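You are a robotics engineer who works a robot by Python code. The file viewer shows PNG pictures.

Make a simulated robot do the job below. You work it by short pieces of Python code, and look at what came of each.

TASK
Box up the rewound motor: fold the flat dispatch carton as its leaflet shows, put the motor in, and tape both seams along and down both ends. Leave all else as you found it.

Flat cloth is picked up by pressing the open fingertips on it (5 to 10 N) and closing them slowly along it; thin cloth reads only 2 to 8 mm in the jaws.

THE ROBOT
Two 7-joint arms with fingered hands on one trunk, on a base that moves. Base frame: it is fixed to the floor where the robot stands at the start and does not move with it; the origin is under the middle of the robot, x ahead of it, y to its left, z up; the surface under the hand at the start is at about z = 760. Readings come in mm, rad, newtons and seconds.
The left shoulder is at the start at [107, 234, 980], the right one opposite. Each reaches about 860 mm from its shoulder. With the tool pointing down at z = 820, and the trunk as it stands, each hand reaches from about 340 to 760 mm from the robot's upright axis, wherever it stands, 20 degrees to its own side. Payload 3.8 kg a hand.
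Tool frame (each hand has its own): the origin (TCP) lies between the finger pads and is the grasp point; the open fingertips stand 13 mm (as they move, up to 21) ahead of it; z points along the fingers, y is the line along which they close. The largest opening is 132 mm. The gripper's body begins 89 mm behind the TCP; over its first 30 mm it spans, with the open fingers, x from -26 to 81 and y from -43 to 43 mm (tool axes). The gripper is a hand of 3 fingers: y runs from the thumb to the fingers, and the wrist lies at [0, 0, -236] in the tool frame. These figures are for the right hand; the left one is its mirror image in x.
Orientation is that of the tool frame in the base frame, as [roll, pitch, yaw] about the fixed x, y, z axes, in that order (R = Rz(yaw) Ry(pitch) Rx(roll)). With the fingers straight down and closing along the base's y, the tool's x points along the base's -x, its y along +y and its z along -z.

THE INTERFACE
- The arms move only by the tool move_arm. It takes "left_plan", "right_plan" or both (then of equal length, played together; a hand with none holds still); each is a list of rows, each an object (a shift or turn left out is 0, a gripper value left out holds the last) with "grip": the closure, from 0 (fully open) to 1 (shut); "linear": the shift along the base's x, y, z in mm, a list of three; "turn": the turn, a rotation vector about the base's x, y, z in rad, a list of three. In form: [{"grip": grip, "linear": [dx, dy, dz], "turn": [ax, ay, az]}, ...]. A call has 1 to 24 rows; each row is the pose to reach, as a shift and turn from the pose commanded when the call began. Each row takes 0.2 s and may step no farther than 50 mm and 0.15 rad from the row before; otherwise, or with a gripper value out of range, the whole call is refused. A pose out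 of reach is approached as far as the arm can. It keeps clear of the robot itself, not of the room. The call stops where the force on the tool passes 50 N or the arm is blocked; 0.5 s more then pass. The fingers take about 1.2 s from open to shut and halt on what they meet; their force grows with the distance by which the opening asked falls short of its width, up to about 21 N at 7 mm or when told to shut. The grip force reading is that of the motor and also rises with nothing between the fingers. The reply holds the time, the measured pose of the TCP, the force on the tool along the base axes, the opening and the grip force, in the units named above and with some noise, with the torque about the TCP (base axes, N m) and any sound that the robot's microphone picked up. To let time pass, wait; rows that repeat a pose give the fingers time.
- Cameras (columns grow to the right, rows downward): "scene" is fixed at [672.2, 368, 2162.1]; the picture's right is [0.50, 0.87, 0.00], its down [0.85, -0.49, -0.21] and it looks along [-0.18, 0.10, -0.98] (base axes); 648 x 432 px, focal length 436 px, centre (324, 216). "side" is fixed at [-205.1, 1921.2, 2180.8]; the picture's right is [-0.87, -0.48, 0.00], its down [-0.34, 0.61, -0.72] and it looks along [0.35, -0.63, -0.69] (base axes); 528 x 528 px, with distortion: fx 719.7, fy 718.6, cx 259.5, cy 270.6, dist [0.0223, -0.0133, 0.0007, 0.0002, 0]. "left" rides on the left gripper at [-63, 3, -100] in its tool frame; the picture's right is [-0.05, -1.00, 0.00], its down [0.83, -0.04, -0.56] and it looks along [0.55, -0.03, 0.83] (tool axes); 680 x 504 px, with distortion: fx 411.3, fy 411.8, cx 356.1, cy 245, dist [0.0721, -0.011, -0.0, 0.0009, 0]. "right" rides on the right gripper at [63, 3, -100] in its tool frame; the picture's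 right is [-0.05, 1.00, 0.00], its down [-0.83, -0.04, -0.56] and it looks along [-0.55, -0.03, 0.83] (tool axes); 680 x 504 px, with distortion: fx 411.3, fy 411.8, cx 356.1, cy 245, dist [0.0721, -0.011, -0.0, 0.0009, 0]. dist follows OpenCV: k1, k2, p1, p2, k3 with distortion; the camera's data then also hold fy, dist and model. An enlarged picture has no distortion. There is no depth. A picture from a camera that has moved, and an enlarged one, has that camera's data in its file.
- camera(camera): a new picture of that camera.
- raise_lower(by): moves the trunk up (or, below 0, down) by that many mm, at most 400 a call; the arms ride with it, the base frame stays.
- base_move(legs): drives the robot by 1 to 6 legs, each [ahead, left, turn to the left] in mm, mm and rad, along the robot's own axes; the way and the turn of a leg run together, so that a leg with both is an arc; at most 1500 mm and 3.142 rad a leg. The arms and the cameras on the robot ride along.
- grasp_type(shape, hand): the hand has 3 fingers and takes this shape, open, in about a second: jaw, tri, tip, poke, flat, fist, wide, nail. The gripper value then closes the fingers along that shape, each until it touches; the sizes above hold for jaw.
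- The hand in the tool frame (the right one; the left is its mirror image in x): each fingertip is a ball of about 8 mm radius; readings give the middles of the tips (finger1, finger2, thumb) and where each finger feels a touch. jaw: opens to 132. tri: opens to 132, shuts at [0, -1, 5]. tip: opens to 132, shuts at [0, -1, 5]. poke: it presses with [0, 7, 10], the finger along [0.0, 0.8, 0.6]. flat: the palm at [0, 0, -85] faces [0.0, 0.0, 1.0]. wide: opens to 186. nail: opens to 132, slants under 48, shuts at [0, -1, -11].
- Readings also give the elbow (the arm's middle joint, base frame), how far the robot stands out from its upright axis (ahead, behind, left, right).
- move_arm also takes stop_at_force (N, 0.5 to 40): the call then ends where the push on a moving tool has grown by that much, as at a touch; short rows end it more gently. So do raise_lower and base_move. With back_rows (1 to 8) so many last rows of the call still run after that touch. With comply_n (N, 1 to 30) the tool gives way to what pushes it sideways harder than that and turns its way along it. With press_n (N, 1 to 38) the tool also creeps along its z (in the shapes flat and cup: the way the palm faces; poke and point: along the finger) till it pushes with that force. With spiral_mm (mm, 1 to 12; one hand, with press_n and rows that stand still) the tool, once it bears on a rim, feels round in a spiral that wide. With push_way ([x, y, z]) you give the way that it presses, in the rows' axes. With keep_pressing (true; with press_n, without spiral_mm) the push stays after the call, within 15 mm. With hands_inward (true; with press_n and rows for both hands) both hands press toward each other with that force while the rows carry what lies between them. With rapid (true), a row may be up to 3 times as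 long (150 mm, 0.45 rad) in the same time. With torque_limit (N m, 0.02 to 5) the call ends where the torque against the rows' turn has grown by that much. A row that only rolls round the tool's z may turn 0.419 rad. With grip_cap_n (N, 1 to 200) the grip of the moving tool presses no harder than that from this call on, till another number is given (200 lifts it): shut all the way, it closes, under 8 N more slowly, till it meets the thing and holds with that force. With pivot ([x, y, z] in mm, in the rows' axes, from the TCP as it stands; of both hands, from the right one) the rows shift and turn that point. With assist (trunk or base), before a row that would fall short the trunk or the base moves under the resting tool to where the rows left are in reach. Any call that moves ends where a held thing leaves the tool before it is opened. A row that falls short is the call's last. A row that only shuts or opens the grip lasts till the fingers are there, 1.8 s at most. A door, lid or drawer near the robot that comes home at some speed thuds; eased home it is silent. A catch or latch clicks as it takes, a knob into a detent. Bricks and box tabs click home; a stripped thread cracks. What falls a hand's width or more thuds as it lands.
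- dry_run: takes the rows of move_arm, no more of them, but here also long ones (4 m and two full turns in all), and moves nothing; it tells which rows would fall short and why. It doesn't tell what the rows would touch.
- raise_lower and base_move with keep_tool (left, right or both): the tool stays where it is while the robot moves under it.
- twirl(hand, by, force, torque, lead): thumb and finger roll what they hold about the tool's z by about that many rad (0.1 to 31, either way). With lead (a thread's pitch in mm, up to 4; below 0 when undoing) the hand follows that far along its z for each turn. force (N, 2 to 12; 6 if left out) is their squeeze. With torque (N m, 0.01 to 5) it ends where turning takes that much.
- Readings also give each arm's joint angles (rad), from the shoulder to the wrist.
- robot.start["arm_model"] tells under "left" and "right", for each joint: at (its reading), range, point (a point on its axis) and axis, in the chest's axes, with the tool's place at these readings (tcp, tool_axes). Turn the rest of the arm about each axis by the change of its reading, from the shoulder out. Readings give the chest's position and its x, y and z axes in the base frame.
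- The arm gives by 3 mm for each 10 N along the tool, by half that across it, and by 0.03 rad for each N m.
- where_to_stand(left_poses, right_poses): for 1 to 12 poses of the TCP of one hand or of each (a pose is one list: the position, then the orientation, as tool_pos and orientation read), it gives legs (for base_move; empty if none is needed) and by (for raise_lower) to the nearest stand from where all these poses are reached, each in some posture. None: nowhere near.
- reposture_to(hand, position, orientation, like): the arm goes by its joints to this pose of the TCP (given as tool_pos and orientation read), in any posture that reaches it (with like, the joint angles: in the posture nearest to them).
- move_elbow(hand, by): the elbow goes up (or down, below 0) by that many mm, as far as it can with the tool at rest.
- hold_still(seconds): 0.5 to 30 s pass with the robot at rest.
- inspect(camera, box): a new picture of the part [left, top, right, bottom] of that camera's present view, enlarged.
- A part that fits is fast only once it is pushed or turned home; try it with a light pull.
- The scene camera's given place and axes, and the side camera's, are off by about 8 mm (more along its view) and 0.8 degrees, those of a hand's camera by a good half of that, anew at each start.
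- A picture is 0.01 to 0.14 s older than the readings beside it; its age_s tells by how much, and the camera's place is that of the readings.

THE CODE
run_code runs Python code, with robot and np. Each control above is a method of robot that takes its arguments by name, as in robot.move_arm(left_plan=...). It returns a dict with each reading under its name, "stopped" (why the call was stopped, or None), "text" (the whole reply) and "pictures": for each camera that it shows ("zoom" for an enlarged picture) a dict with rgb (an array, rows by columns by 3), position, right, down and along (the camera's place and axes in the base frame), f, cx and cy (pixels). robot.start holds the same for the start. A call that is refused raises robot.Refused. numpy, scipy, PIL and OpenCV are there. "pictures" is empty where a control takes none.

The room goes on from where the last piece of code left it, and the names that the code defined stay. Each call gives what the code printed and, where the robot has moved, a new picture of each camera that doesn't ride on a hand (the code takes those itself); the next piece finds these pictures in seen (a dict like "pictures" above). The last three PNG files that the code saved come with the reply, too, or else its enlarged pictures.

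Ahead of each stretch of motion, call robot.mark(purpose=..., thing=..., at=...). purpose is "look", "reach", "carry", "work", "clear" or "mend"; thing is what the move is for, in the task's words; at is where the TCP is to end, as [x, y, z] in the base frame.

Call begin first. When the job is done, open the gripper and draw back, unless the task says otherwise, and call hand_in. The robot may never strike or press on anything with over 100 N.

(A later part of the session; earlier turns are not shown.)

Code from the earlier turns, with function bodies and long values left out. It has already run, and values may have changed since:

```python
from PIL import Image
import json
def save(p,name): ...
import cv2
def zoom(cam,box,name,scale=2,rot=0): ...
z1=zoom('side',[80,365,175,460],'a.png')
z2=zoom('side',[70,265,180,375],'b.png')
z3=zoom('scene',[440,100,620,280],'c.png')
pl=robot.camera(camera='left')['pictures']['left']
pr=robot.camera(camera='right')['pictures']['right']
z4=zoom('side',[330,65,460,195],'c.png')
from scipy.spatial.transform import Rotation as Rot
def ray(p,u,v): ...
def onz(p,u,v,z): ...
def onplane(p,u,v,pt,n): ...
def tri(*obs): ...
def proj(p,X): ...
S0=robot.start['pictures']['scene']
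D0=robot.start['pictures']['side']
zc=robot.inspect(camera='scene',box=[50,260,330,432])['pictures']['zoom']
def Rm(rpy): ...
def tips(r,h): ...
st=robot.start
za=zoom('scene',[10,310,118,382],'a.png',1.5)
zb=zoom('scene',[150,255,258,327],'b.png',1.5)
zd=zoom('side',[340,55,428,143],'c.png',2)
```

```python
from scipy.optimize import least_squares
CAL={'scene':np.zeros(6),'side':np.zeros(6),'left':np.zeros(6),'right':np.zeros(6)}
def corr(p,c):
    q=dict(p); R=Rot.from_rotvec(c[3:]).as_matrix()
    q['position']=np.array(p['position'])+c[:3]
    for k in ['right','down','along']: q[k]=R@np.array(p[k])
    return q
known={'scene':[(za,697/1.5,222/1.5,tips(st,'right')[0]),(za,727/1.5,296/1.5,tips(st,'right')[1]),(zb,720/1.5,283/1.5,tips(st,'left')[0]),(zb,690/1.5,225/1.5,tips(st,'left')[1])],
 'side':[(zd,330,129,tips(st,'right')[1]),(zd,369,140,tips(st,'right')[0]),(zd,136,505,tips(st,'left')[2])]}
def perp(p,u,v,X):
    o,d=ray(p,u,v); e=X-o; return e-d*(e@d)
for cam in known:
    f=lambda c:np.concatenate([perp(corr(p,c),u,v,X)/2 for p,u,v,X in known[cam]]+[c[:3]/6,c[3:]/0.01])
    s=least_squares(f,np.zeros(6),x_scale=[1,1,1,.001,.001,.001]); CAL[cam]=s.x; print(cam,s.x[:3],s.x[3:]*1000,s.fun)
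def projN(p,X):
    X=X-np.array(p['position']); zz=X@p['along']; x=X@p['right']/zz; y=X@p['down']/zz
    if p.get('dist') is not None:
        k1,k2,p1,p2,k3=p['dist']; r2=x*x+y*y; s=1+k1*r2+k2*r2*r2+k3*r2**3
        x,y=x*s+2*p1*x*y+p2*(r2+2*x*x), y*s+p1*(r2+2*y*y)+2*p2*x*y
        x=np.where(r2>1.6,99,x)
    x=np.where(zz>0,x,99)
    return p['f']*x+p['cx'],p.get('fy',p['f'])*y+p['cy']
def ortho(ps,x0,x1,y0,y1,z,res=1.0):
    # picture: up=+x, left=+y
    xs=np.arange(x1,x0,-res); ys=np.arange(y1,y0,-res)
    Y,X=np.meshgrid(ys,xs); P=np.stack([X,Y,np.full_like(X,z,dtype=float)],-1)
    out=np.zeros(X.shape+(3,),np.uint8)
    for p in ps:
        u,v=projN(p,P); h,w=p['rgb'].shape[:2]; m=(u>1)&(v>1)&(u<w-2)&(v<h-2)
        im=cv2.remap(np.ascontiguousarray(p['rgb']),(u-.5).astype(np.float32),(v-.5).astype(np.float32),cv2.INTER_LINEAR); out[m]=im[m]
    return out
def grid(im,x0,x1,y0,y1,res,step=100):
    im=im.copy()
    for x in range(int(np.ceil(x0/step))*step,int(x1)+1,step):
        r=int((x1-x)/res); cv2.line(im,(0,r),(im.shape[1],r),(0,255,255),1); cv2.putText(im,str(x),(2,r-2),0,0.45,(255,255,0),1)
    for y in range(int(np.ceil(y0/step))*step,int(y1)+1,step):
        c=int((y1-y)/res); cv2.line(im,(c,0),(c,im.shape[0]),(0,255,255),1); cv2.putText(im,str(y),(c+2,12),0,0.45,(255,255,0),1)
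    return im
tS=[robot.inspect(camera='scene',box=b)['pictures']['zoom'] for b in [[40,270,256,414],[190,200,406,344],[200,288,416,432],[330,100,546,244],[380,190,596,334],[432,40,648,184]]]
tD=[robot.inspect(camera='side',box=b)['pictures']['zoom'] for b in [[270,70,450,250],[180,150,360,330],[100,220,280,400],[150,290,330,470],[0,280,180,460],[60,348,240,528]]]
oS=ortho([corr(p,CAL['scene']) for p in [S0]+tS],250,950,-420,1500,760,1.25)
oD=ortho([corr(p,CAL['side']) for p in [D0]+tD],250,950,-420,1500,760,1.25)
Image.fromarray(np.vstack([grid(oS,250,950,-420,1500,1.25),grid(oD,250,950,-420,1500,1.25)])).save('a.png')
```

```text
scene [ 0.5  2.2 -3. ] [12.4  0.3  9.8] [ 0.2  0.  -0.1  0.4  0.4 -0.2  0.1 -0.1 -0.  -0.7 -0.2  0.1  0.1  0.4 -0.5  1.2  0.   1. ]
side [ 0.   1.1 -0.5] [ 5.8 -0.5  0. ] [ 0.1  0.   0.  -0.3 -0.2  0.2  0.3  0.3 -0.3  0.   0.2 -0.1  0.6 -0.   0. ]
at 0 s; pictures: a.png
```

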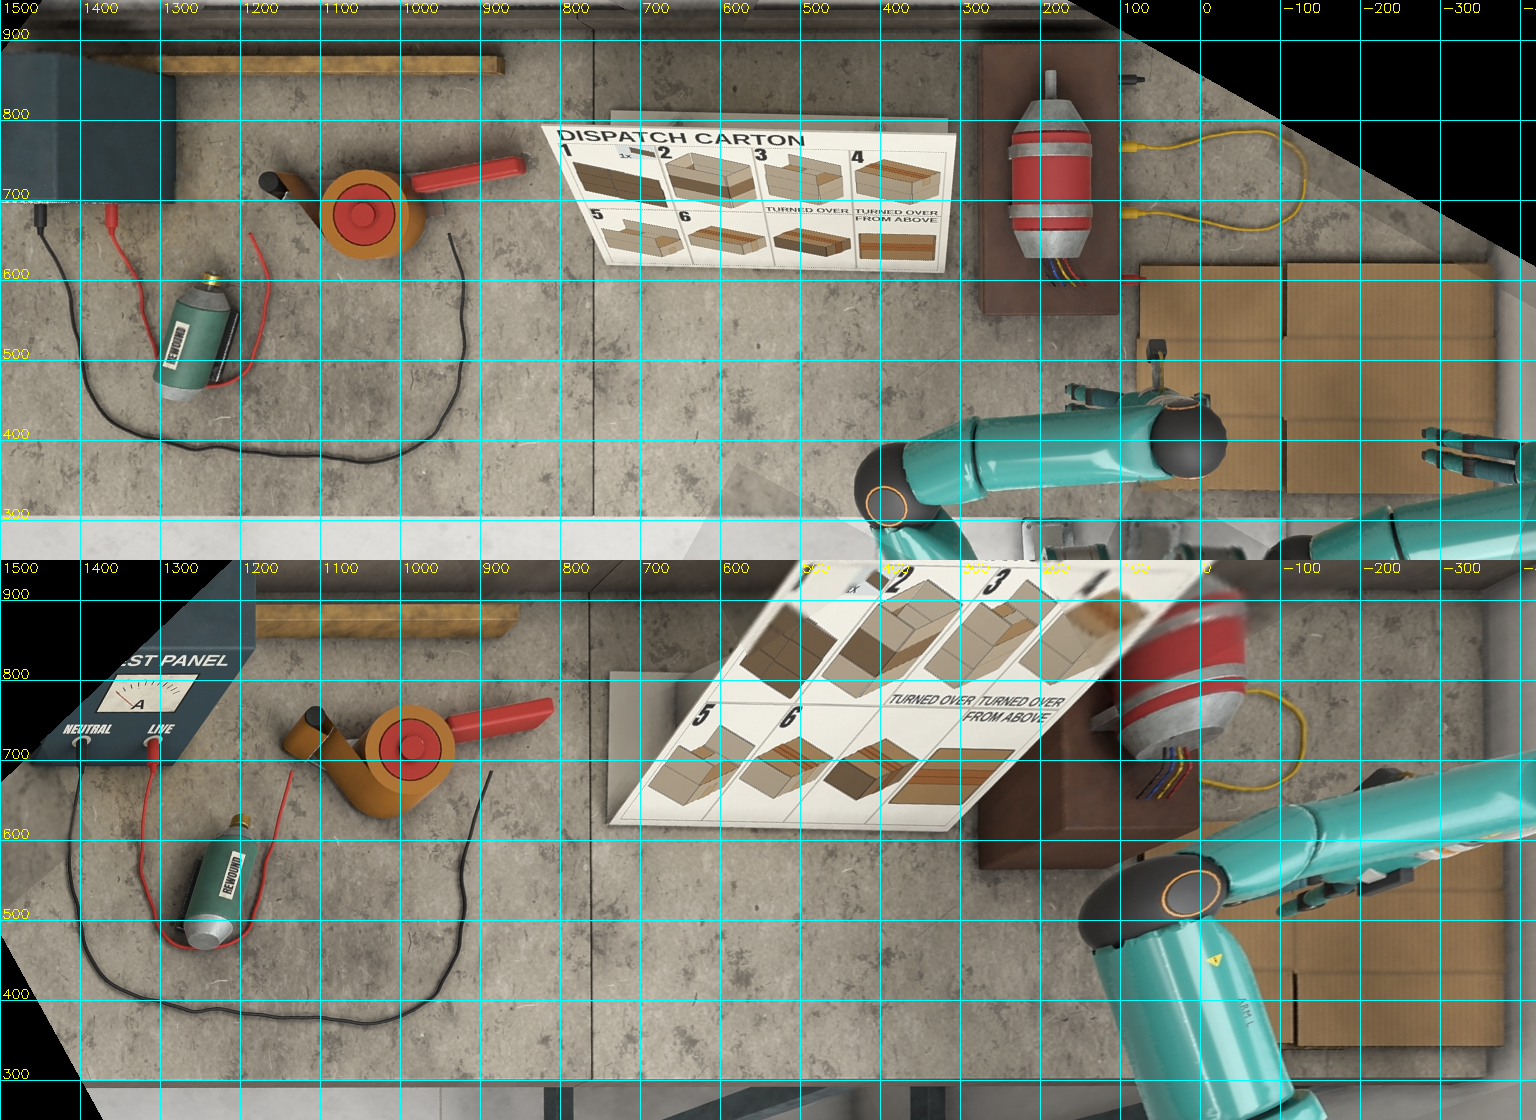

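```python
def gray(im):
    g=cv2.cvtColor(im,cv2.COLOR_RGB2GRAY).astype(np.float32); return cv2.GaussianBlur(g,(0,0),1.2)-cv2.GaussianBlur(g,(0,0),8)
def bestpic(ps,X):
    b=None
    for p in ps:
        u,v=proj(p,X); h,w=p['rgb'].shape[:2]
        if 25<u<w-25 and 25<v<h-25 and (b is None or p['f']>b['f']): b=p
    return b
sets={'scene':[S0]+tS,'side':[D0]+tD,'left':[pl],'right':[pr]}
def matches(a,b,pts,half=32,srch=14,thr=0.55):
    out=[]
    for x,y in pts:
        X=np.array([x,y,760.])
        A=[corr(p,CAL[a]) for p in sets[a]]; B=[corr(p,CAL[b]) for p in sets[b]]
        pa=bestpic(A,X); pb=bestpic(B,X)
        if pa is None or pb is None: continue
        ia=gray(ortho([pa],x-half,x+half,y-half,y+half,760)); ib=gray(ortho([pb],x-half-srch,x+half+srch,y-half-srch,y+half+srch,760))
        m=cv2.matchTemplate(ib,ia,cv2.TM_CCOEFF_NORMED); _,mx,_,(c,r)=cv2.minMaxLoc(m)
        if mx<thr or not(0<c<2*srch and 0<r<2*srch): continue
        dc=.5*(m[r,c-1]-m[r,c+1])/(m[r,c-1]-2*m[r,c]+m[r,c+1]); dr=.5*(m[r-1,c]-m[r+1,c])/(m[r-1,c]-2*m[r,c]+m[r+1,c])
        Xb=X-np.array([r+dr-srch,c+dc-srch,0])
        ia_=[i for i,p in enumerate(A) if p is pa][0]; ib_=[i for i,p in enumerate(B) if p is pb][0]
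        out.append((a,sets[a][ia_],*proj(pa,X),b,sets[b][ib_],*proj(pb,Xb),X,Xb-X,mx))
    return out
M=matches('scene','side',[(x,y) for x in [345,450,550] for y in [480,560,640,700,820,870]]+[(440,1000),(520,1000),(450,1100),(540,1100),(340,1100),(340,1250),(340,1400),(780,1100),(810,1000),(560,360),(490,350),(710,-60),(850,-150),(750,-250),(850,-280)])
M+=matches('scene','left',[(500,140),(500,180),(510,210),(490,160)],half=22,srch=18,thr=.45)
M+=matches('scene','right',[(680,-200),(690,-160),(720,-60),(670,-250),(720,-150)],half=26,srch=18,thr=.45)
M+=matches('side','right',[(750,-250),(850,-280),(820,-200),(780,-300)],half=30,srch=18,thr=.45)
for m in M: print(m[0],m[4],m[8],m[9],round(m[10],2))
cams=['scene','side','left','right']
def res(v):
    C={c:v[6*i:6*i+6] for i,c in enumerate(cams)}; zt=v[24]; o=[]
    for cam in known:
        for p,u,vv,X in known[cam]: o.append(perp(corr(p,C[cam]),u,vv,X)/2)
    for m in M:
        o.append((onz(corr(m[1],C[m[0]]),m[2],m[3],zt)-onz(corr(m[5],C[m[4]]),m[6],m[7],zt))[:2]/1.0)
    for c in cams:
        k=1 if c in('scene','side') else .55
        o+= [C[c][:3]/(6*k),C[c][3:]/(0.01*k)]
    o.append([(zt-760)/3]); return np.concatenate(o)
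s=least_squares(res,np.r_[np.concatenate([CAL[c] for c in cams]),760],x_scale=[1,1,1,.001,.001,.001]*4+[1],loss='soft_l1')
for i,c in enumerate(cams): CAL[c]=s.x[6*i:6*i+6]; print(c,CAL[c][:3],CAL[c][3:]*1000)
print(s.x[24],s.fun)
```

```text
scene side [345. 480. 760.] [-1.5  0.8  0. ] 0.91
scene side [345. 560. 760.] [-1.8  0.9  0. ] 0.91
scene side [345. 640. 760.] [-2.1  0.9  0. ] 0.77
scene side [345. 700. 760.] [-2.3  1.1  0. ] 0.96
scene side [345. 820. 760.] [-2.7  1.4  0. ] 0.97
scene side [345. 870. 760.] [-3.   1.6  0. ] 0.94
scene side [450. 480. 760.] [-1.7  1.5  0. ] 0.95
scene side [450. 560. 760.] [-2.1  1.6  0. ] 0.96
scene side [450. 820. 760.] [-2.7  2.2  0. ] 0.97
scene side [450. 870. 760.] [-3.   2.3  0. ] 0.96
scene side [550. 480. 760.] [-1.7  2.2  0. ] 0.96
scene side [550. 560. 760.] [-2.1  2.3  0. ] 0.98
scene side [550. 640. 760.] [-2.4  2.4  0. ] 0.94
scene side [550. 700. 760.] [-2.6  2.6  0. ] 0.93
scene side [550. 820. 760.] [-2.9  2.8  0. ] 0.98
scene side [550. 870. 760.] [-3.   2.8  0. ] 0.94
scene side [ 440. 1000.  760.] [-3.3  2.7  0. ] 0.91
scene side [ 520. 1000.  760.] [-3.4  3.1  0. ] 0.96
scene side [ 450. 1100.  760.] [-3.7  3.1  0. ] 0.97
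scene side [ 540. 1100.  760.] [-3.7  3.6  0. ] 0.96
scene side [ 340. 1250.  760.] [-4.   3.2  0. ] 0.76
scene side [ 810. 1000.  760.] [-3.8  5.   0. ] 0.88
scene side [560. 360. 760.] [-1.5  2.2  0. ] 0.94
scene side [490. 350. 760.] [-1.4  1.7  0. ] 0.94
scene side [710. -60. 760.] [-0.8  3.7  0. ] 0.87
scene right [ 690. -160.  760.] [5.4 8.3 0. ] 0.91
scene right [720. -60. 760.] [4.5 8.2 0. ] 0.96
side right [ 750. -250.  760.] [6.6 4.3 0. ] 0.93
side right [ 850. -280.  760.] [7.2 4.2 0. ] 0.95
side right [ 820. -200.  760.] [6.5 4.2 0. ] 0.92
side right [ 780. -300.  760.] [7.2 4.3 0. ] 0.97
scene [-1.4 -0.9 -2.2] [15.5 -1.  11.4]
side [-2.8  0.1 -2.4] [ 6.2 -4.4 -0.9]
left [ 0. -0. -0.] [-0. -0.  0.]
right [-3.3 -4.3 -0.4] [-0.4  1.2 -5.3]
760.313129923532 [-0.1 -0.2  0.1  0.   0.1 -0.   0.  -0.4  0.1 -0.7 -0.5  0.2  0.2  0.1 -0.1 -0.2 -0.1  0.1  0.   0.4 -0.5 -0.1  0.  -0.1  0.  -0.   0.2 -0.   0.1 -0.   0.2
  0.1  0.1 -0.  -0.   0.2 -0.  -0.1 -0.   0.   0.1 -0.1 -0.1 -0.   0.   0.   0.   0.1 -0.1  0.   0.  -0.   0.1 -0.1 -0.1  0.   0.   0.  -0.  -0.  -0.  -0.2
 -0.1  0.1 -0.2 -0.  -0.1  0.1 -0.1  0.  -0.4 -0.3 -0.3  0.2  0.2 -0.2 -0.   0.1 -0.1  0.3  0.2 -0.3 -0.2 -0.2 -0.2 -0.4  1.5 -0.1  1.1 -0.5  0.  -0.4  0.6
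 -0.4 -0.1  0.  -0.  -0.  -0.  -0.   0.  -1.  -1.3 -0.1 -0.1  0.2 -1.   0.1]
at 0 s; pictures: none, as the robot has not moved
```

```python
def camR(p): return np.array([p['right'],p['down'],p['along']]).T
HC={}
for h,p in (('left',pl),('right',pr)):
    R=camR(p); HC[h]=np.r_[R.T@CAL[h][:3],R.T@CAL[h][3:]]
def fix(p,cam):
    if cam in ('scene','side'): return corr(p,CAL[cam])
    R=camR(p); return corr(p,np.r_[R@HC[cam][:3],R@HC[cam][3:]])
def scaled(p,s):
    q=dict(p); q['f']=p['f']*s; q['cx']=p['cx']*s; q['cy']=p['cy']*s
    if 'fy' in p: q['fy']=p['fy']*s
    q['rgb']=np.array(Image.fromarray(p['rgb']).resize((int(p['rgb'].shape[1]*s),int(p['rgb'].shape[0]*s)),Image.LANCZOS)); return q
def Z(cam,box,name=None,s=1.5):
    p=scaled(fix(robot.inspect(camera=cam,box=[int(b) for b in box])['pictures']['zoom'],cam),s)
    if name: save(p,name)
    return p
def C(cam,name=None,s=1):
    p=fix(robot.camera(camera=cam)['pictures'][cam],cam)
    if s!=1: p=scaled(p,s)
    if name: save(p,name)
    return p
SC=fix(S0,'scene'); SD=fix(D0,'side')
def ZA(cam,X,w,name=None,s=1.5):
    "zoom round a 3D point, w = width in px"
    base={'scene':SC,'side':SD}.get(cam) or C(cam)
    u,v=proj(base,X); H,W=base['rgb'].shape[:2]; h=w*H/W
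    u=np.clip(u,w/2,W-w/2); v=np.clip(v,h/2,H-h/2)
    return Z(cam,[u-w/2,v-h/2,u+w/2,v+h/2],name,s)
zcF=fix(zc,'scene'); prF=fix(pr,'right'); z4F=fix(z4,'side'); plF=fix(pl,'left')
print('carton far R', tri((zcF,106,406),(prF,268,283)))
print('carton far slot', tri((zcF,284,303),(prF,532,271)))
print('carton far slotin', tri((zcF,257,237),(prF,554,182)))
print('carton near slotin', tri((zcF,227,170),(prF,590,50),(z4F,447/2,642/2)))
print('carton nearL', tri((zcF,320,47),(plF,369,323)))
print('near crease R',tri((fix(zd,'side'),860/2,643/2),(fix(za,'scene'),520/1.5,460/1.5),(prF,214,70)))
print('table corner',onz(z4F,920/2,455/2,760), onz(prF,303,440,760))
g1=ZA('scene',[700,1010,790],108,'a.png',2)
g2=Z('side',[75,310,163,398],'b.png',2.4)
g3=ZA('side',[380,-200,780],88,'c.png',2)
```

```text
carton far R (array([ 624.5, -352.8,  771.5]), [2.1, 2.1])
carton far slot (array([ 621.4, -101.1,  775.6]), [0.0, 0.0])
carton far slotin (array([530.2, -98.6, 773.5]), [0.8, 0.8])
carton near slotin (array([431.4, -97.6, 774.1]), [1.1, 1.6, 2.5])
carton nearL (array([344.3,  84.2, 771.8]), [4.2, 4.2])
near crease R (array([ 429. , -357.5,  774.3]), [0.3, 0.3, 0.6])
table corner [ 305.6 -354.6  760. ] [ 910.9 -356.9  760. ]
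at 0 s; pictures: a.png, b.png, c.png
```

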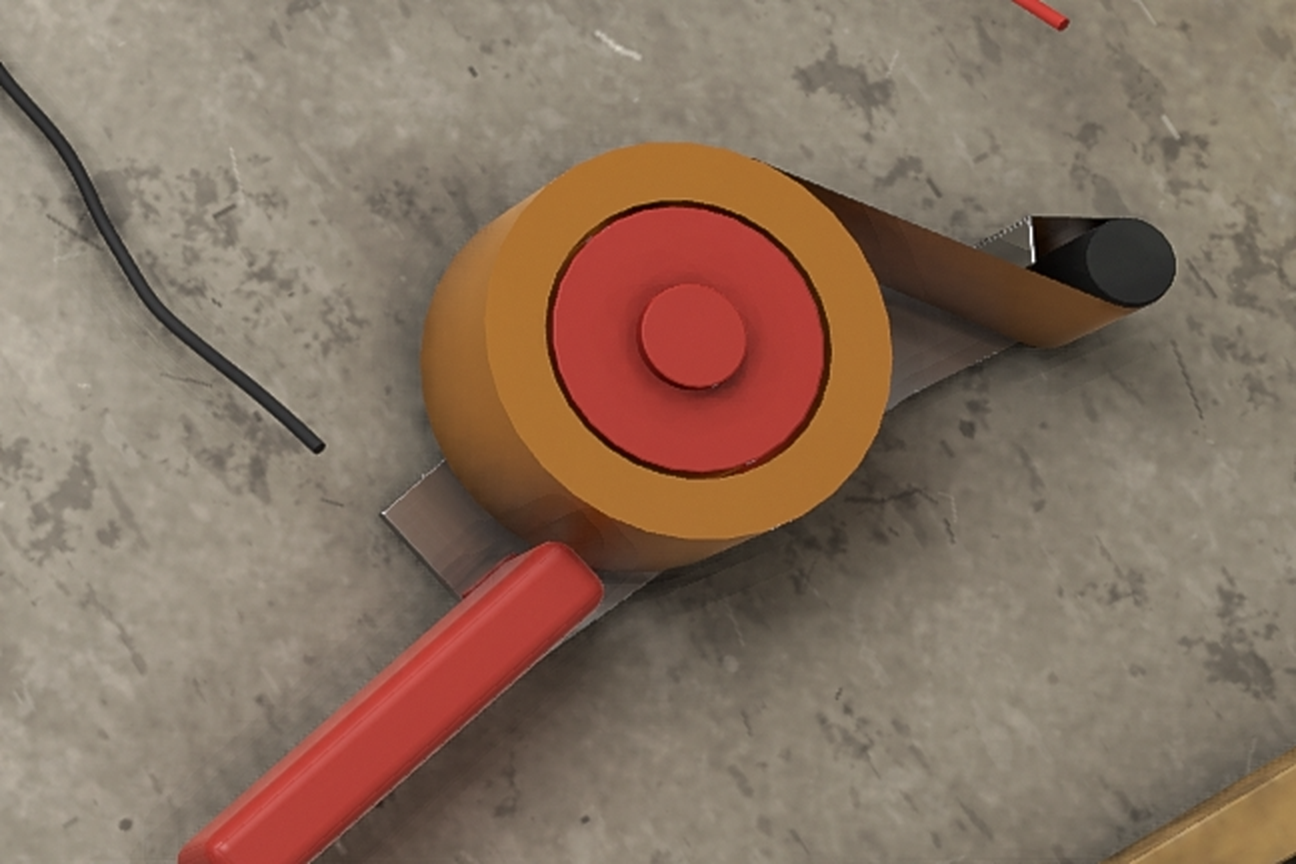

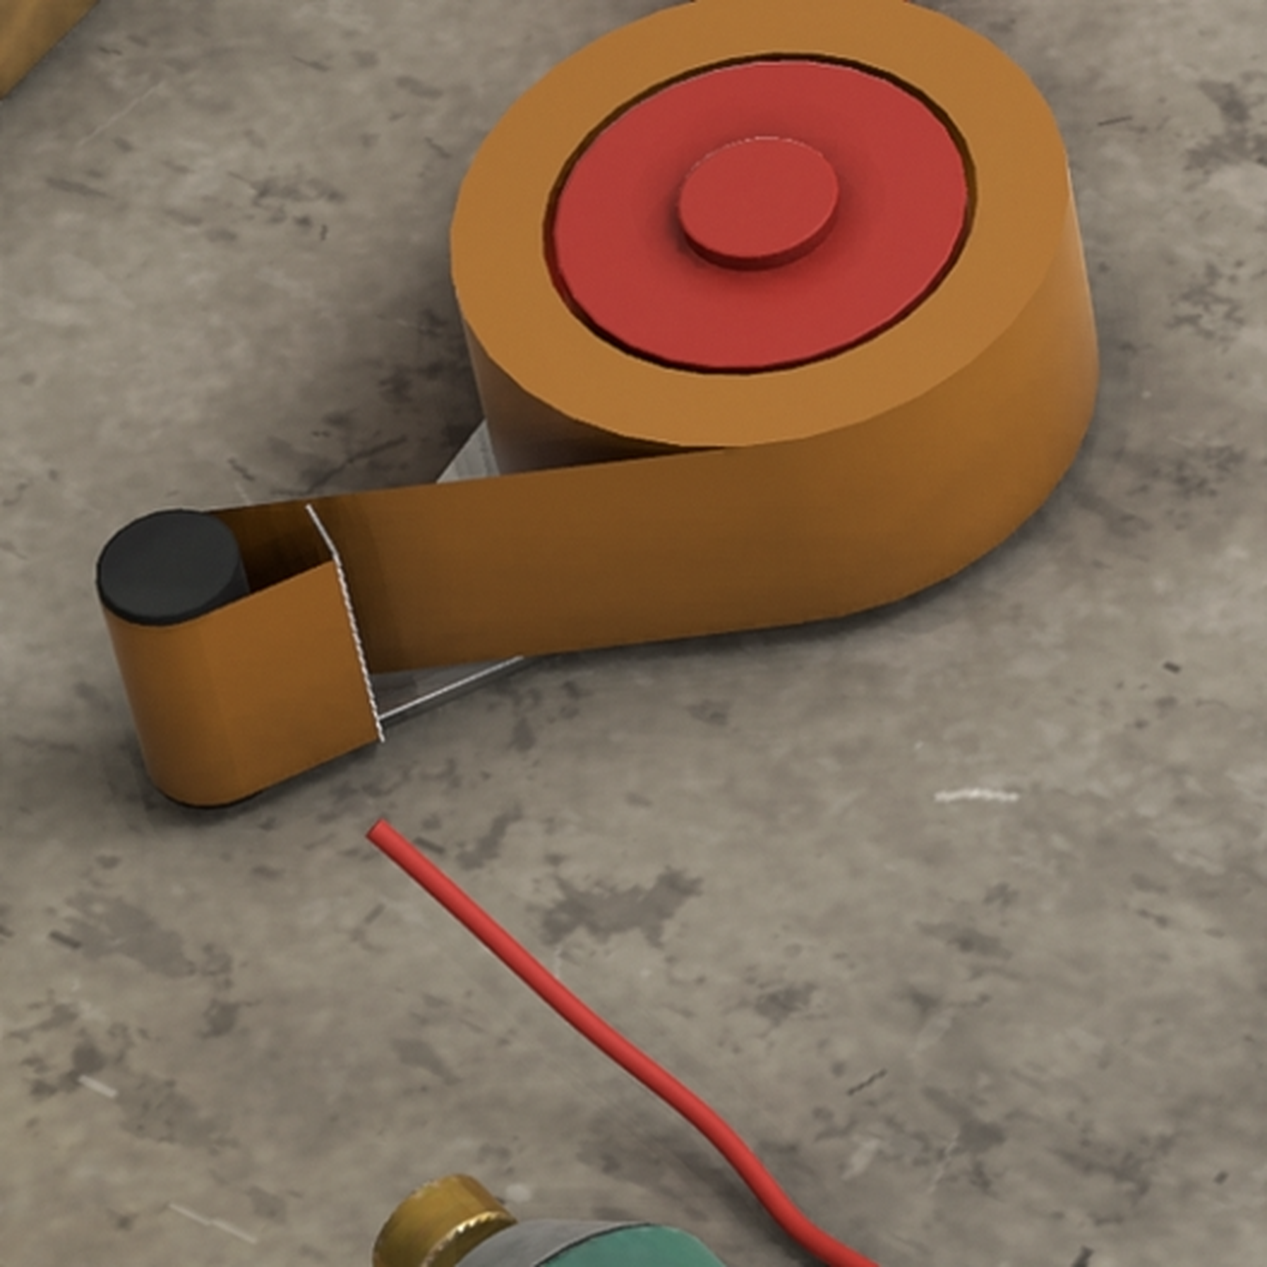

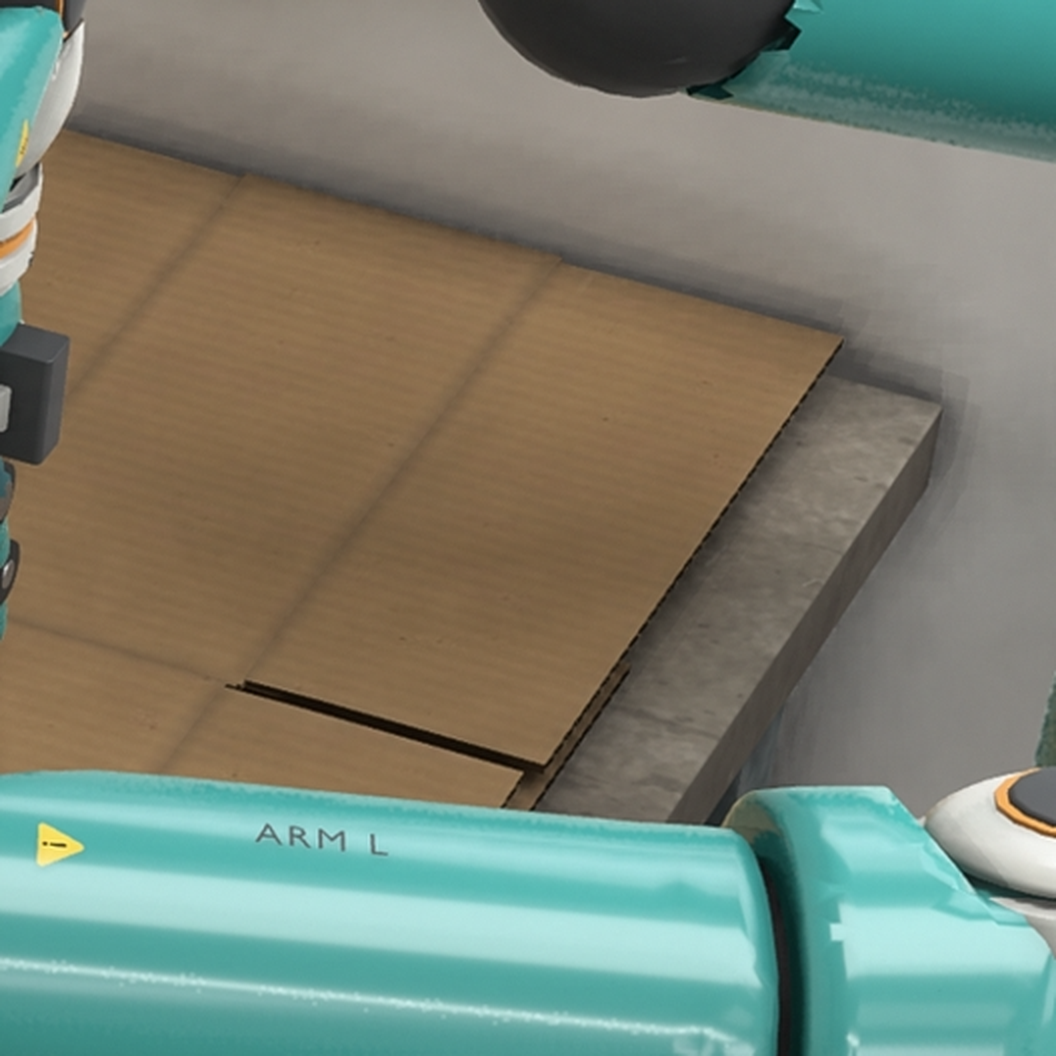

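```python
z2F=scaled(fix(z2,'side'),2); z3F=scaled(fix(z3,'scene'),2); z1F=scaled(fix(z1,'side'),2)
print('roller top',tri((g1,1131,262),(g2,169,567)))
print('hub top',tri((g1,693,335),(g2,758,197)))
print('blade tip top',tri((g1,1031,217),(g2,334,552)))
print('blade root top',tri((g1,1033,265),(g2,309,507)))
zt=813
for n,(u,v) in dict(rollerL=(1087,262),rollerR=(1176,262),rollL=(486,320),rollR=(892,360),rollT=(670,142),rollB=(710,540),tapeend=(1033,217),tapetan=(1125,217)).items(): print(n,onz(g1,u,v,zt))
print('blade bottom',onz(g2,383,741,760))
print('plate',onz(g1,382,515,763),onz(g1,1020,345,763),onz(g1,890,412,763),onz(g1,655,575,763),onz(g1,545,655,763),onz(g2,381,717,763),onz(g2,523,657,763))
g4=ZA('scene',[730,910,790],108,'a.png',2)
g5=ZA('side',[730,910,790],88,'b.png',2)
g6=ZA('scene',[530,1245,790],108,'c.png',2)
```

```text
roller top (array([ 720.6, 1136.4,  815.6]), [0.1, 0.1])
hub top (array([ 680.8, 1021.4,  818.3]), [0.2, 0.2])
blade tip top (array([ 697.7, 1120.2,  815.6]), [0.1, 0.1])
blade root top (array([ 708.7, 1113.6,  814.4]), [0.0, 0.0])
rollerL [ 715.1 1127.6  813. ]
rollerR [ 726.7 1148.5  813. ]
rollL [650.4 977.8 813. ]
rollR [ 711.9 1066.5  813. ]
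rollT [ 633.6 1048.3  813. ]
rollB [728.8 996.6 813. ]
tapeend [ 697.9 1122.   813. ]
tapetan [ 709.9 1143.7  813. ]
blade bottom [ 700.6 1117.5  760. ]
plate [681.5 945.2 763. ] [ 727.1 1125.9  763. ] [ 725.3 1083.7  763. ] [ 731.7 1001.4  763. ] [735.5 962.7 763. ] [ 702.3 1115.1  763. ] [ 688.7 1092.4  763. ]
at 0 s; pictures: a.png, b.png, c.png
```

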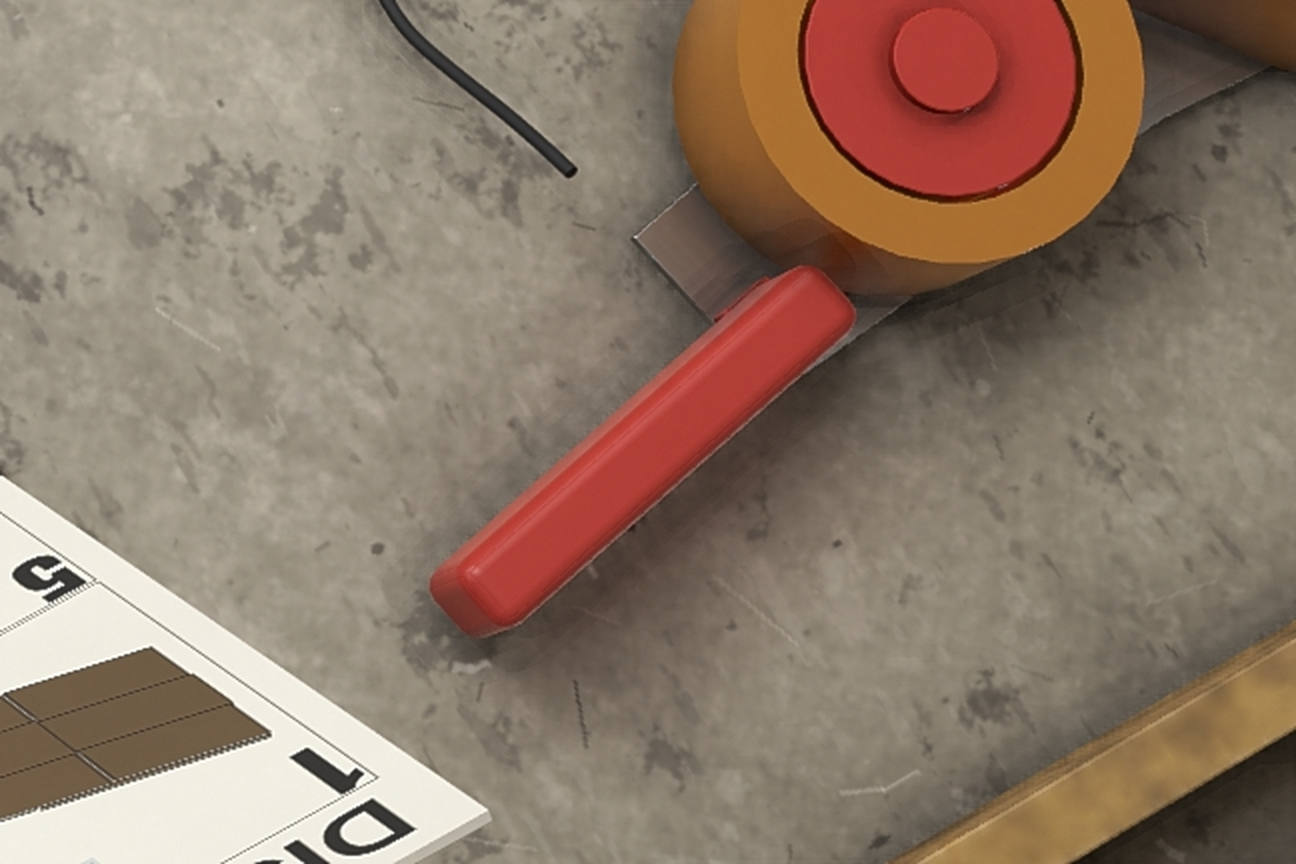

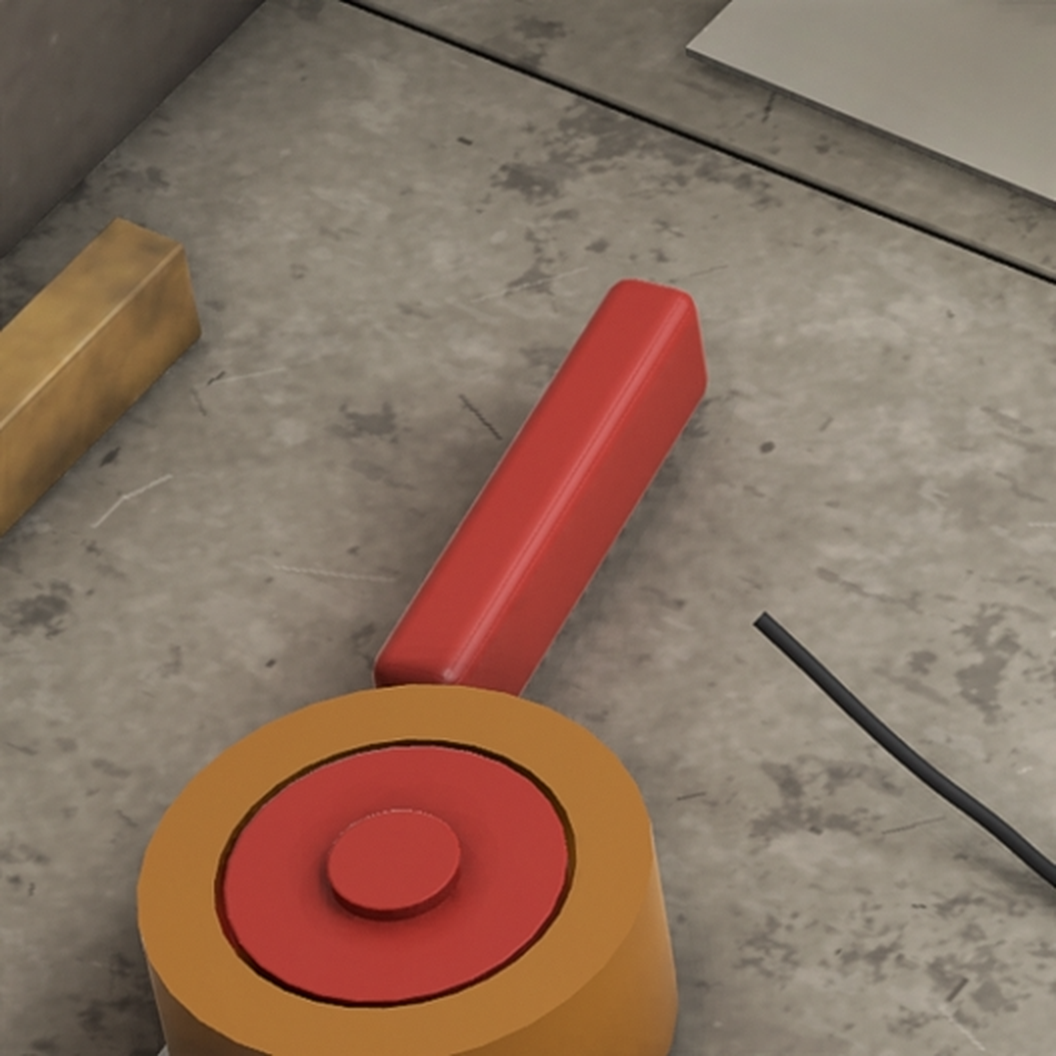

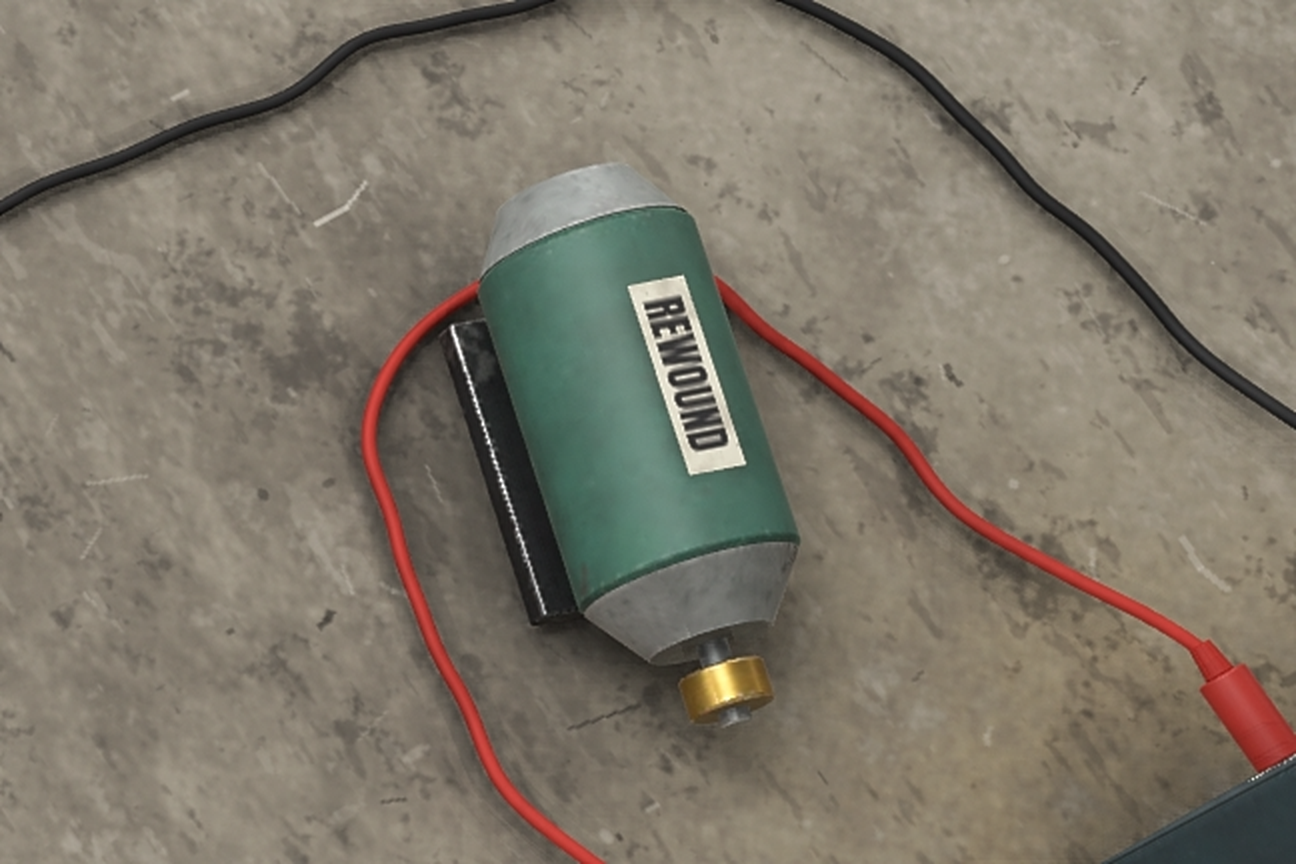

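```python
zbF=scaled(fix(zb,'scene'),1.5)
print('mark',onz(zbF,588,478,760),onz(zbF,612,515,760),'|',onz(plF,356,12,760),onz(plF,360,54,760))
print('mark2',onz(zbF,787,233,760),onz(zbF,832,238,760),onz(zbF,821,212,760),'|',onz(plF,152,132,760),onz(plF,122,114,760))
for z in (766,770):
  print('fold A scene',onz(zbF,342,90,z),onz(zbF,505,397,z),onz(zbF,583,568,z),' left cam',onz(plF,369,323,z),onz(plF,376,201,z),onz(plF,393,0,z))
for n,(u,v) in dict(topLongCorner=(545,765),topShortCorner=(523,772),botLongCorner=(629,663),botLongLower=(629,673),topLongR=(843,340)).items(): print(n,onplane(g3,u,v,[339,0,0],[1,0,0]))
print('floor',onz(SC,358,31,0),onz(SC,125,73,0),onz(SC,191,42,0),onz(SC,420,0,0))
print('brown box',onz(SD,301,194,760),tri((SC,227,322),(SD,322,148)),tri((SC,272,296),(SD,302,173)))
print('leaflet',tri((SC,460,277),(SD,154,188)),tri((SC,318,356),(SD,239,113)),onz(SD,208,278,760),onz(SD,281,196,760))
print('handle',tri((g4,806,272),(g5,452,675)),tri((g4,852,316),(g5,385,664)),tri((g4,468,572),(g5,685,296)),tri((g4,508,618),(g5,623,284)))
print('motor label',tri((g6,628,286),(z1F,618,568)),tri((g6,684,275),(z1F,555,613)),tri((g6,746,464),(z1F,390,446)),tri((g6,690,475),(z1F,453,402)))
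a=Z('left',[300,150,470,340],'a.png',1.5)
b=Z('right',[150,0,400,300],'b.png',1.5)
```

```text
mark [501.9  94.4 760. ] [517.2  96.1 760. ] | [512.6 105.4 760. ] [497.1 102.8 760. ]
mark2 [459.9 192.6 760. ] [469.1 205.7 760. ] [459.1 206.4 760. ] | [456.6 201.4 760. ] [464.3 213.1 760. ]
fold A scene [339.8  78.9 766. ] [463.8  82.6 766. ] [529.1  80.8 766. ]  left cam [340.2  87.8 766. ] [428.5  90.3 766. ] [517.9  90.9 766. ]
fold A scene [340.8  79.7 770. ] [464.4  83.4 770. ] [529.5  81.6 770. ]  left cam [344.1  88.2 770. ] [430.6  90.6 770. ] [518.1  91.2 770. ]
topLongCorner [ 339.  -103.2  773. ]
topShortCorner [339.  -81.4 783.9]
botLongCorner [ 339.  -175.2  764.6]
botLongLower [ 339.  -177.1  760.1]
topLongR [ 339.  -358.3  771.7]
floor [-569.4 1310.5    0. ] [-951.6   68.4    0. ] [-952.2  462.8    0. ] [-573.2 1722.8    0. ]
brown box [565.4 269.2 760. ] (array([565.1, 124. , 848.1]), [0.5, 0.5]) (array([562.6, 272.9, 845.8]), [0.7, 0.7])
leaflet (array([ 772.1,  735.2, 1022.2]), [1.4, 1.4]) (array([ 760.7,  316.1, 1024.8]), [2.0, 2.0]) [624.  735.7 760. ] [616.7 308.7 760. ]
handle (array([710.8, 962.9, 804.9]), [0.0, 0.0]) (array([726.3, 967. , 804.4]), [0.3, 0.3]) (array([734.4, 841.2, 804.4]), [0.2, 0.2]) (array([749.7, 844.1, 803.5]), [0.2, 0.2])
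motor label (array([ 495. , 1242.1,  824.7]), [0.1, 0.1]) (array([ 499.7, 1257.2,  825.1]), [0.1, 0.1]) (array([ 553.3, 1240.4,  825. ]), [0.0, 0.0]) (array([ 548.6, 1225.3,  824.8]), [0.1, 0.1])
at 0 s; pictures: a.png, b.png
```

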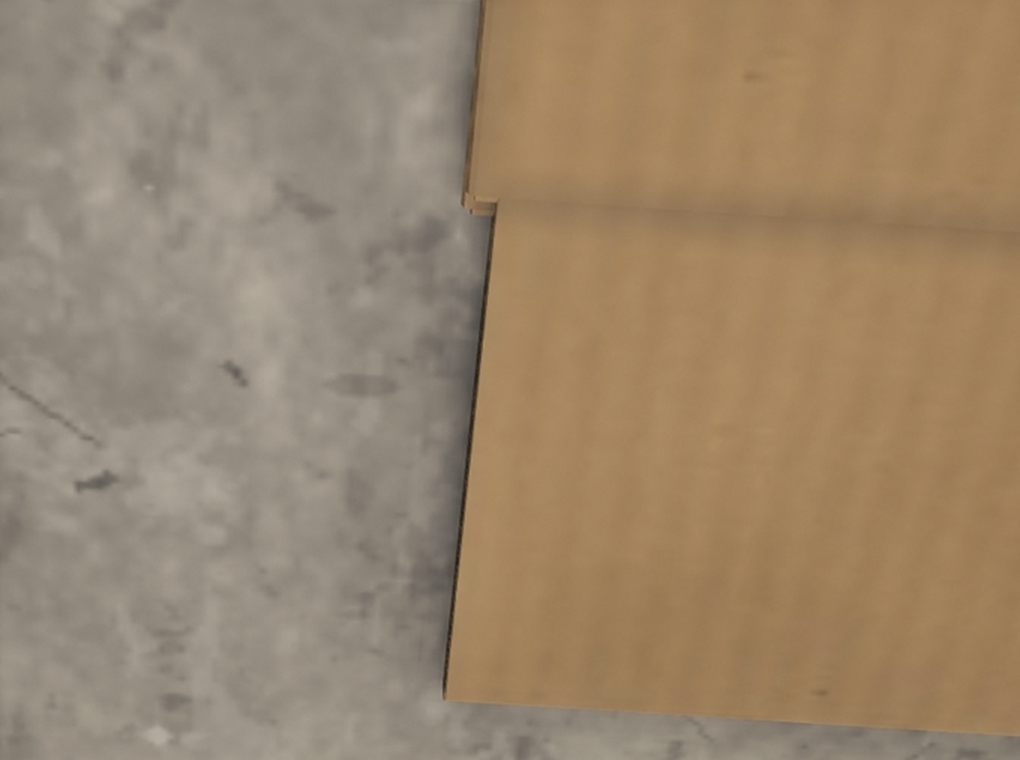

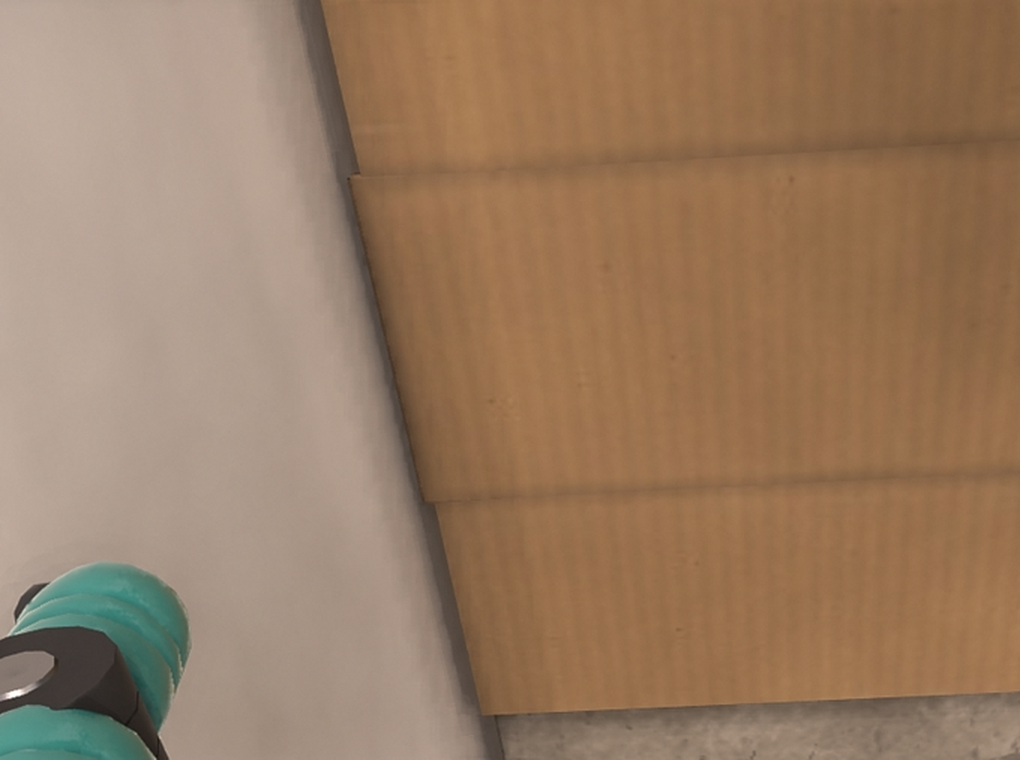

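```python
from scipy.spatial.transform import Slerp
# left hand camera correction from bench marks
pairs=[((356,12),onz(zbF,612,515,760)),((360,54),onz(zbF,588,478,760)),((152,132),onz(zbF,787,233,760)),((122,114),onz(zbF,832,238,760)),((369,323),onz(zbF,342,90,766)),((376,201),np.array([430.5,82,766]))]
f=lambda c:np.concatenate([perp(corr(pl,c),u,v,X)/1.2 for (u,v),X in pairs]+[c[:3]/3.5,c[3:]/0.006])
s=least_squares(f,np.zeros(6),x_scale=[1,1,1,.001,.001,.001]); print(s.x[:3],s.x[3:]*1000,s.fun)
R_=camR(pl); HC['left']=np.r_[R_.T@s.x[:3],R_.T@s.x[3:]]
print([proj(fix(pl,'left'),t) for t in tips(st,'left')],[proj(pl,t) for t in tips(st,'left')])
LAST=robot.start
CMD={h:(np.array(LAST[h+'_tool_pos']),Rm(LAST[h+'_orientation'])) for h in('left','right')}
GR={'left':0.,'right':0.}
def meas(h): return np.array(LAST[h+'_tool_pos']),Rm(LAST[h+'_orientation'])
def sync(hs=('left','right')):
    for h in hs: CMD[h]=meas(h)
def show(r,hs=('left','right')):
    print('t',r.get('time_s'),'stopped:',r['stopped'])
    for h in hs:
        R=Rm(r[h+'_orientation'])
        print(' ',h,np.array(r[h+'_tool_pos']),'z',np.round(R[:,2],2).tolist(),'y',np.round(R[:,1],2).tolist(),'F',r[h+'_force'],'T',r[h+'_torque'],'w',r[h+'_gripper_width'],'gf',r[h+'_finger_force'],'\n      q',r[h+'_joint angles'],'elb',r[h+'_elbow'])
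    skip=('time_s','left_tool','left_ori','left_force:','left_torque','left_gripper','left_finger_force','left_shape','left_fingertips','left_joint','left_elbow','right_tool','right_ori','right_force:','right_torque','right_gripper','right_finger_force','right_shape','right_fingertips','right_joint','right_elbow','trunk travel','robot x','stands out','chest')
    for l in r['text'].split('\n'):
        if l.strip() and not l.startswith(skip): print('  >',l)
def ori(z,y):
    z=np.array(z,float); z/=np.linalg.norm(z); y=np.array(y,float); y-=z*(y@z); y/=np.linalg.norm(y)
    return np.array([np.cross(y,z),y,z]).T
def rot(ax,deg):
    ax=np.array(ax,float); return Rot.from_rotvec(ax/np.linalg.norm(ax)*np.radians(deg)).as_matrix()
def ang(A,B): return np.linalg.norm(Rot.from_matrix(B@A.T).as_rotvec())
def path(h,wps,step=35,astep=0.12,start=None,g0=None,n=None,blend=25):
    "wps: (pos,R,grip), None keeps; gives evenly timed absolute rows with rounded corners"
    p,R=start or CMD[h]; g=GR[h] if g0 is None else g0; K=[(np.array(p,float),R,g)]
    for w in wps:
        w=tuple(w)+(None,)*(3-len(w)); a=K[-1]
        K.append((a[0] if w[0] is None else np.array(w[0],float),a[1] if w[1] is None else w[1],a[2] if w[2] is None else w[2]))
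    T=[0]
    for a,b in zip(K,K[1:]): T.append(T[-1]+max(np.linalg.norm(b[0]-a[0])/step,ang(a[1],b[1])/astep,abs(b[2]-a[2])*6,1e-3))
    n=n or max(1,int(np.ceil(T[-1]-1e-6))); ts=np.linspace(0,T[-1],n+1)[1:]; ts[-1]=T[-1]
    sl=Slerp(T,Rot.from_matrix([k[1] for k in K])); P=np.array([k[0] for k in K])
    return [(np.array([np.interp(t,T,P[:,i]) for i in range(3)]),sl(t).as_matrix(),float(np.interp(t,T,[k[2] for k in K]))) for t in ts]
def both(lw,rw,**kw):
    n=max(len(path('left',lw,**kw)),len(path('right',rw,**kw)))
    return path('left',lw,n=n,**kw),path('right',rw,n=n,**kw)
def rel(h,rows,base=None):
    p,R=base or CMD[h]
    return [dict(linear=[float(v) for v in (q-p)],turn=[float(v) for v in Rot.from_matrix(Q@R.T).as_rotvec()],grip=float(np.clip(g,0,1))) for q,Q,g in rows]
def dry(L=None,R=None):
    kw={}
    n=len(L or R); idx=sorted(set(np.linspace(0,n-1,min(n,24)).round().astype(int)))
    if L: kw['left_plan']=rel('left',[L[i] for i in idx])
    if R: kw['right_plan']=rel('right',[R[i] for i in idx])
    r=robot.dry_run(**kw); print('DRY:',r['text']); return r
def run(L=None,R=None,quiet=False,**kw):
    global LAST
    n=len(L or R); k=int(np.ceil(n/24)); cuts=np.linspace(0,n,k+1).round().astype(int)
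    hs=[h for h,x in(('left',L),('right',R)) if x]
    for a,b in zip(cuts,cuts[1:]):
        args={h+'_plan':rel(h,x[a:b]) for h,x in(('left',L),('right',R)) if x}
        r=robot.move_arm(**args,**kw); LAST=r
        soft=any(k_ in kw for k_ in('press_n','comply_n','assist')); bad=False
        for h,x in(('left',L),('right',R)):
            if not x: continue
            GR[h]=x[b-1][2]; err=np.linalg.norm(meas(h)[0]-x[b-1][0]); 
            if r['stopped'] or soft or err>12: CMD[h]=meas(h); bad=bad or bool(r['stopped']) or (err>12 and not soft)
            else: CMD[h]=(x[b-1][0].copy(),x[b-1][1])
        if bad: break
    if not quiet or r['stopped'] or bad: show(r,hs)
    return r
def drive(legs,**kw):
    global LAST
    r=robot.base_move(legs=legs,**kw); LAST=r; sync(); show(r); print('  base',r['robot x, y, heading'],'chest',r['chest position']); return r
def trunk(by,**kw):
    global LAST
    r=robot.raise_lower(by=by,**kw); LAST=r; sync(); show(r); print('  chest',r['chest position'],r['chest axes'][0],r['trunk travel left (down, up)']); return r
def still(t=0.6,hs=('left','right')):
    global LAST
    r=robot.hold_still(seconds=t); LAST=r; show(r,hs); return r
DN_X=ori([0,0,-1],[1,0,0])
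P1=path('left',[([465,62,800],DN_X,0.05)])
dry(L=P1)
```

```text
[ 4.5 -7.3  2.8] [-6.4  0.7 -1.1] [ 0.4 -0.5 -0.   0.8  0.3 -0.1 -0.4 -0.9 -0.3  0.9  0.1 -0.2 -0.7 -0.1  0.7 -0.5  0.4  0.2  1.3 -2.1  0.8 -1.1  0.1 -0.2]
[array([ 64.2, 183. ]), array([ 93.1, 251. ]), array([573.9, 239.6])] [array([ 84.8, 173.3]), array([112.2, 244.4]), array([611.7, 234.6])]
DRY: every row is in reach
left fingertips at the last pose, as now bent (base frame): [[539.0, 50.0, 796.0], [539.0, 74.0, 796.0], [390.0, 62.0, 797.0]]
at 0 s; pictures: scene, side
```

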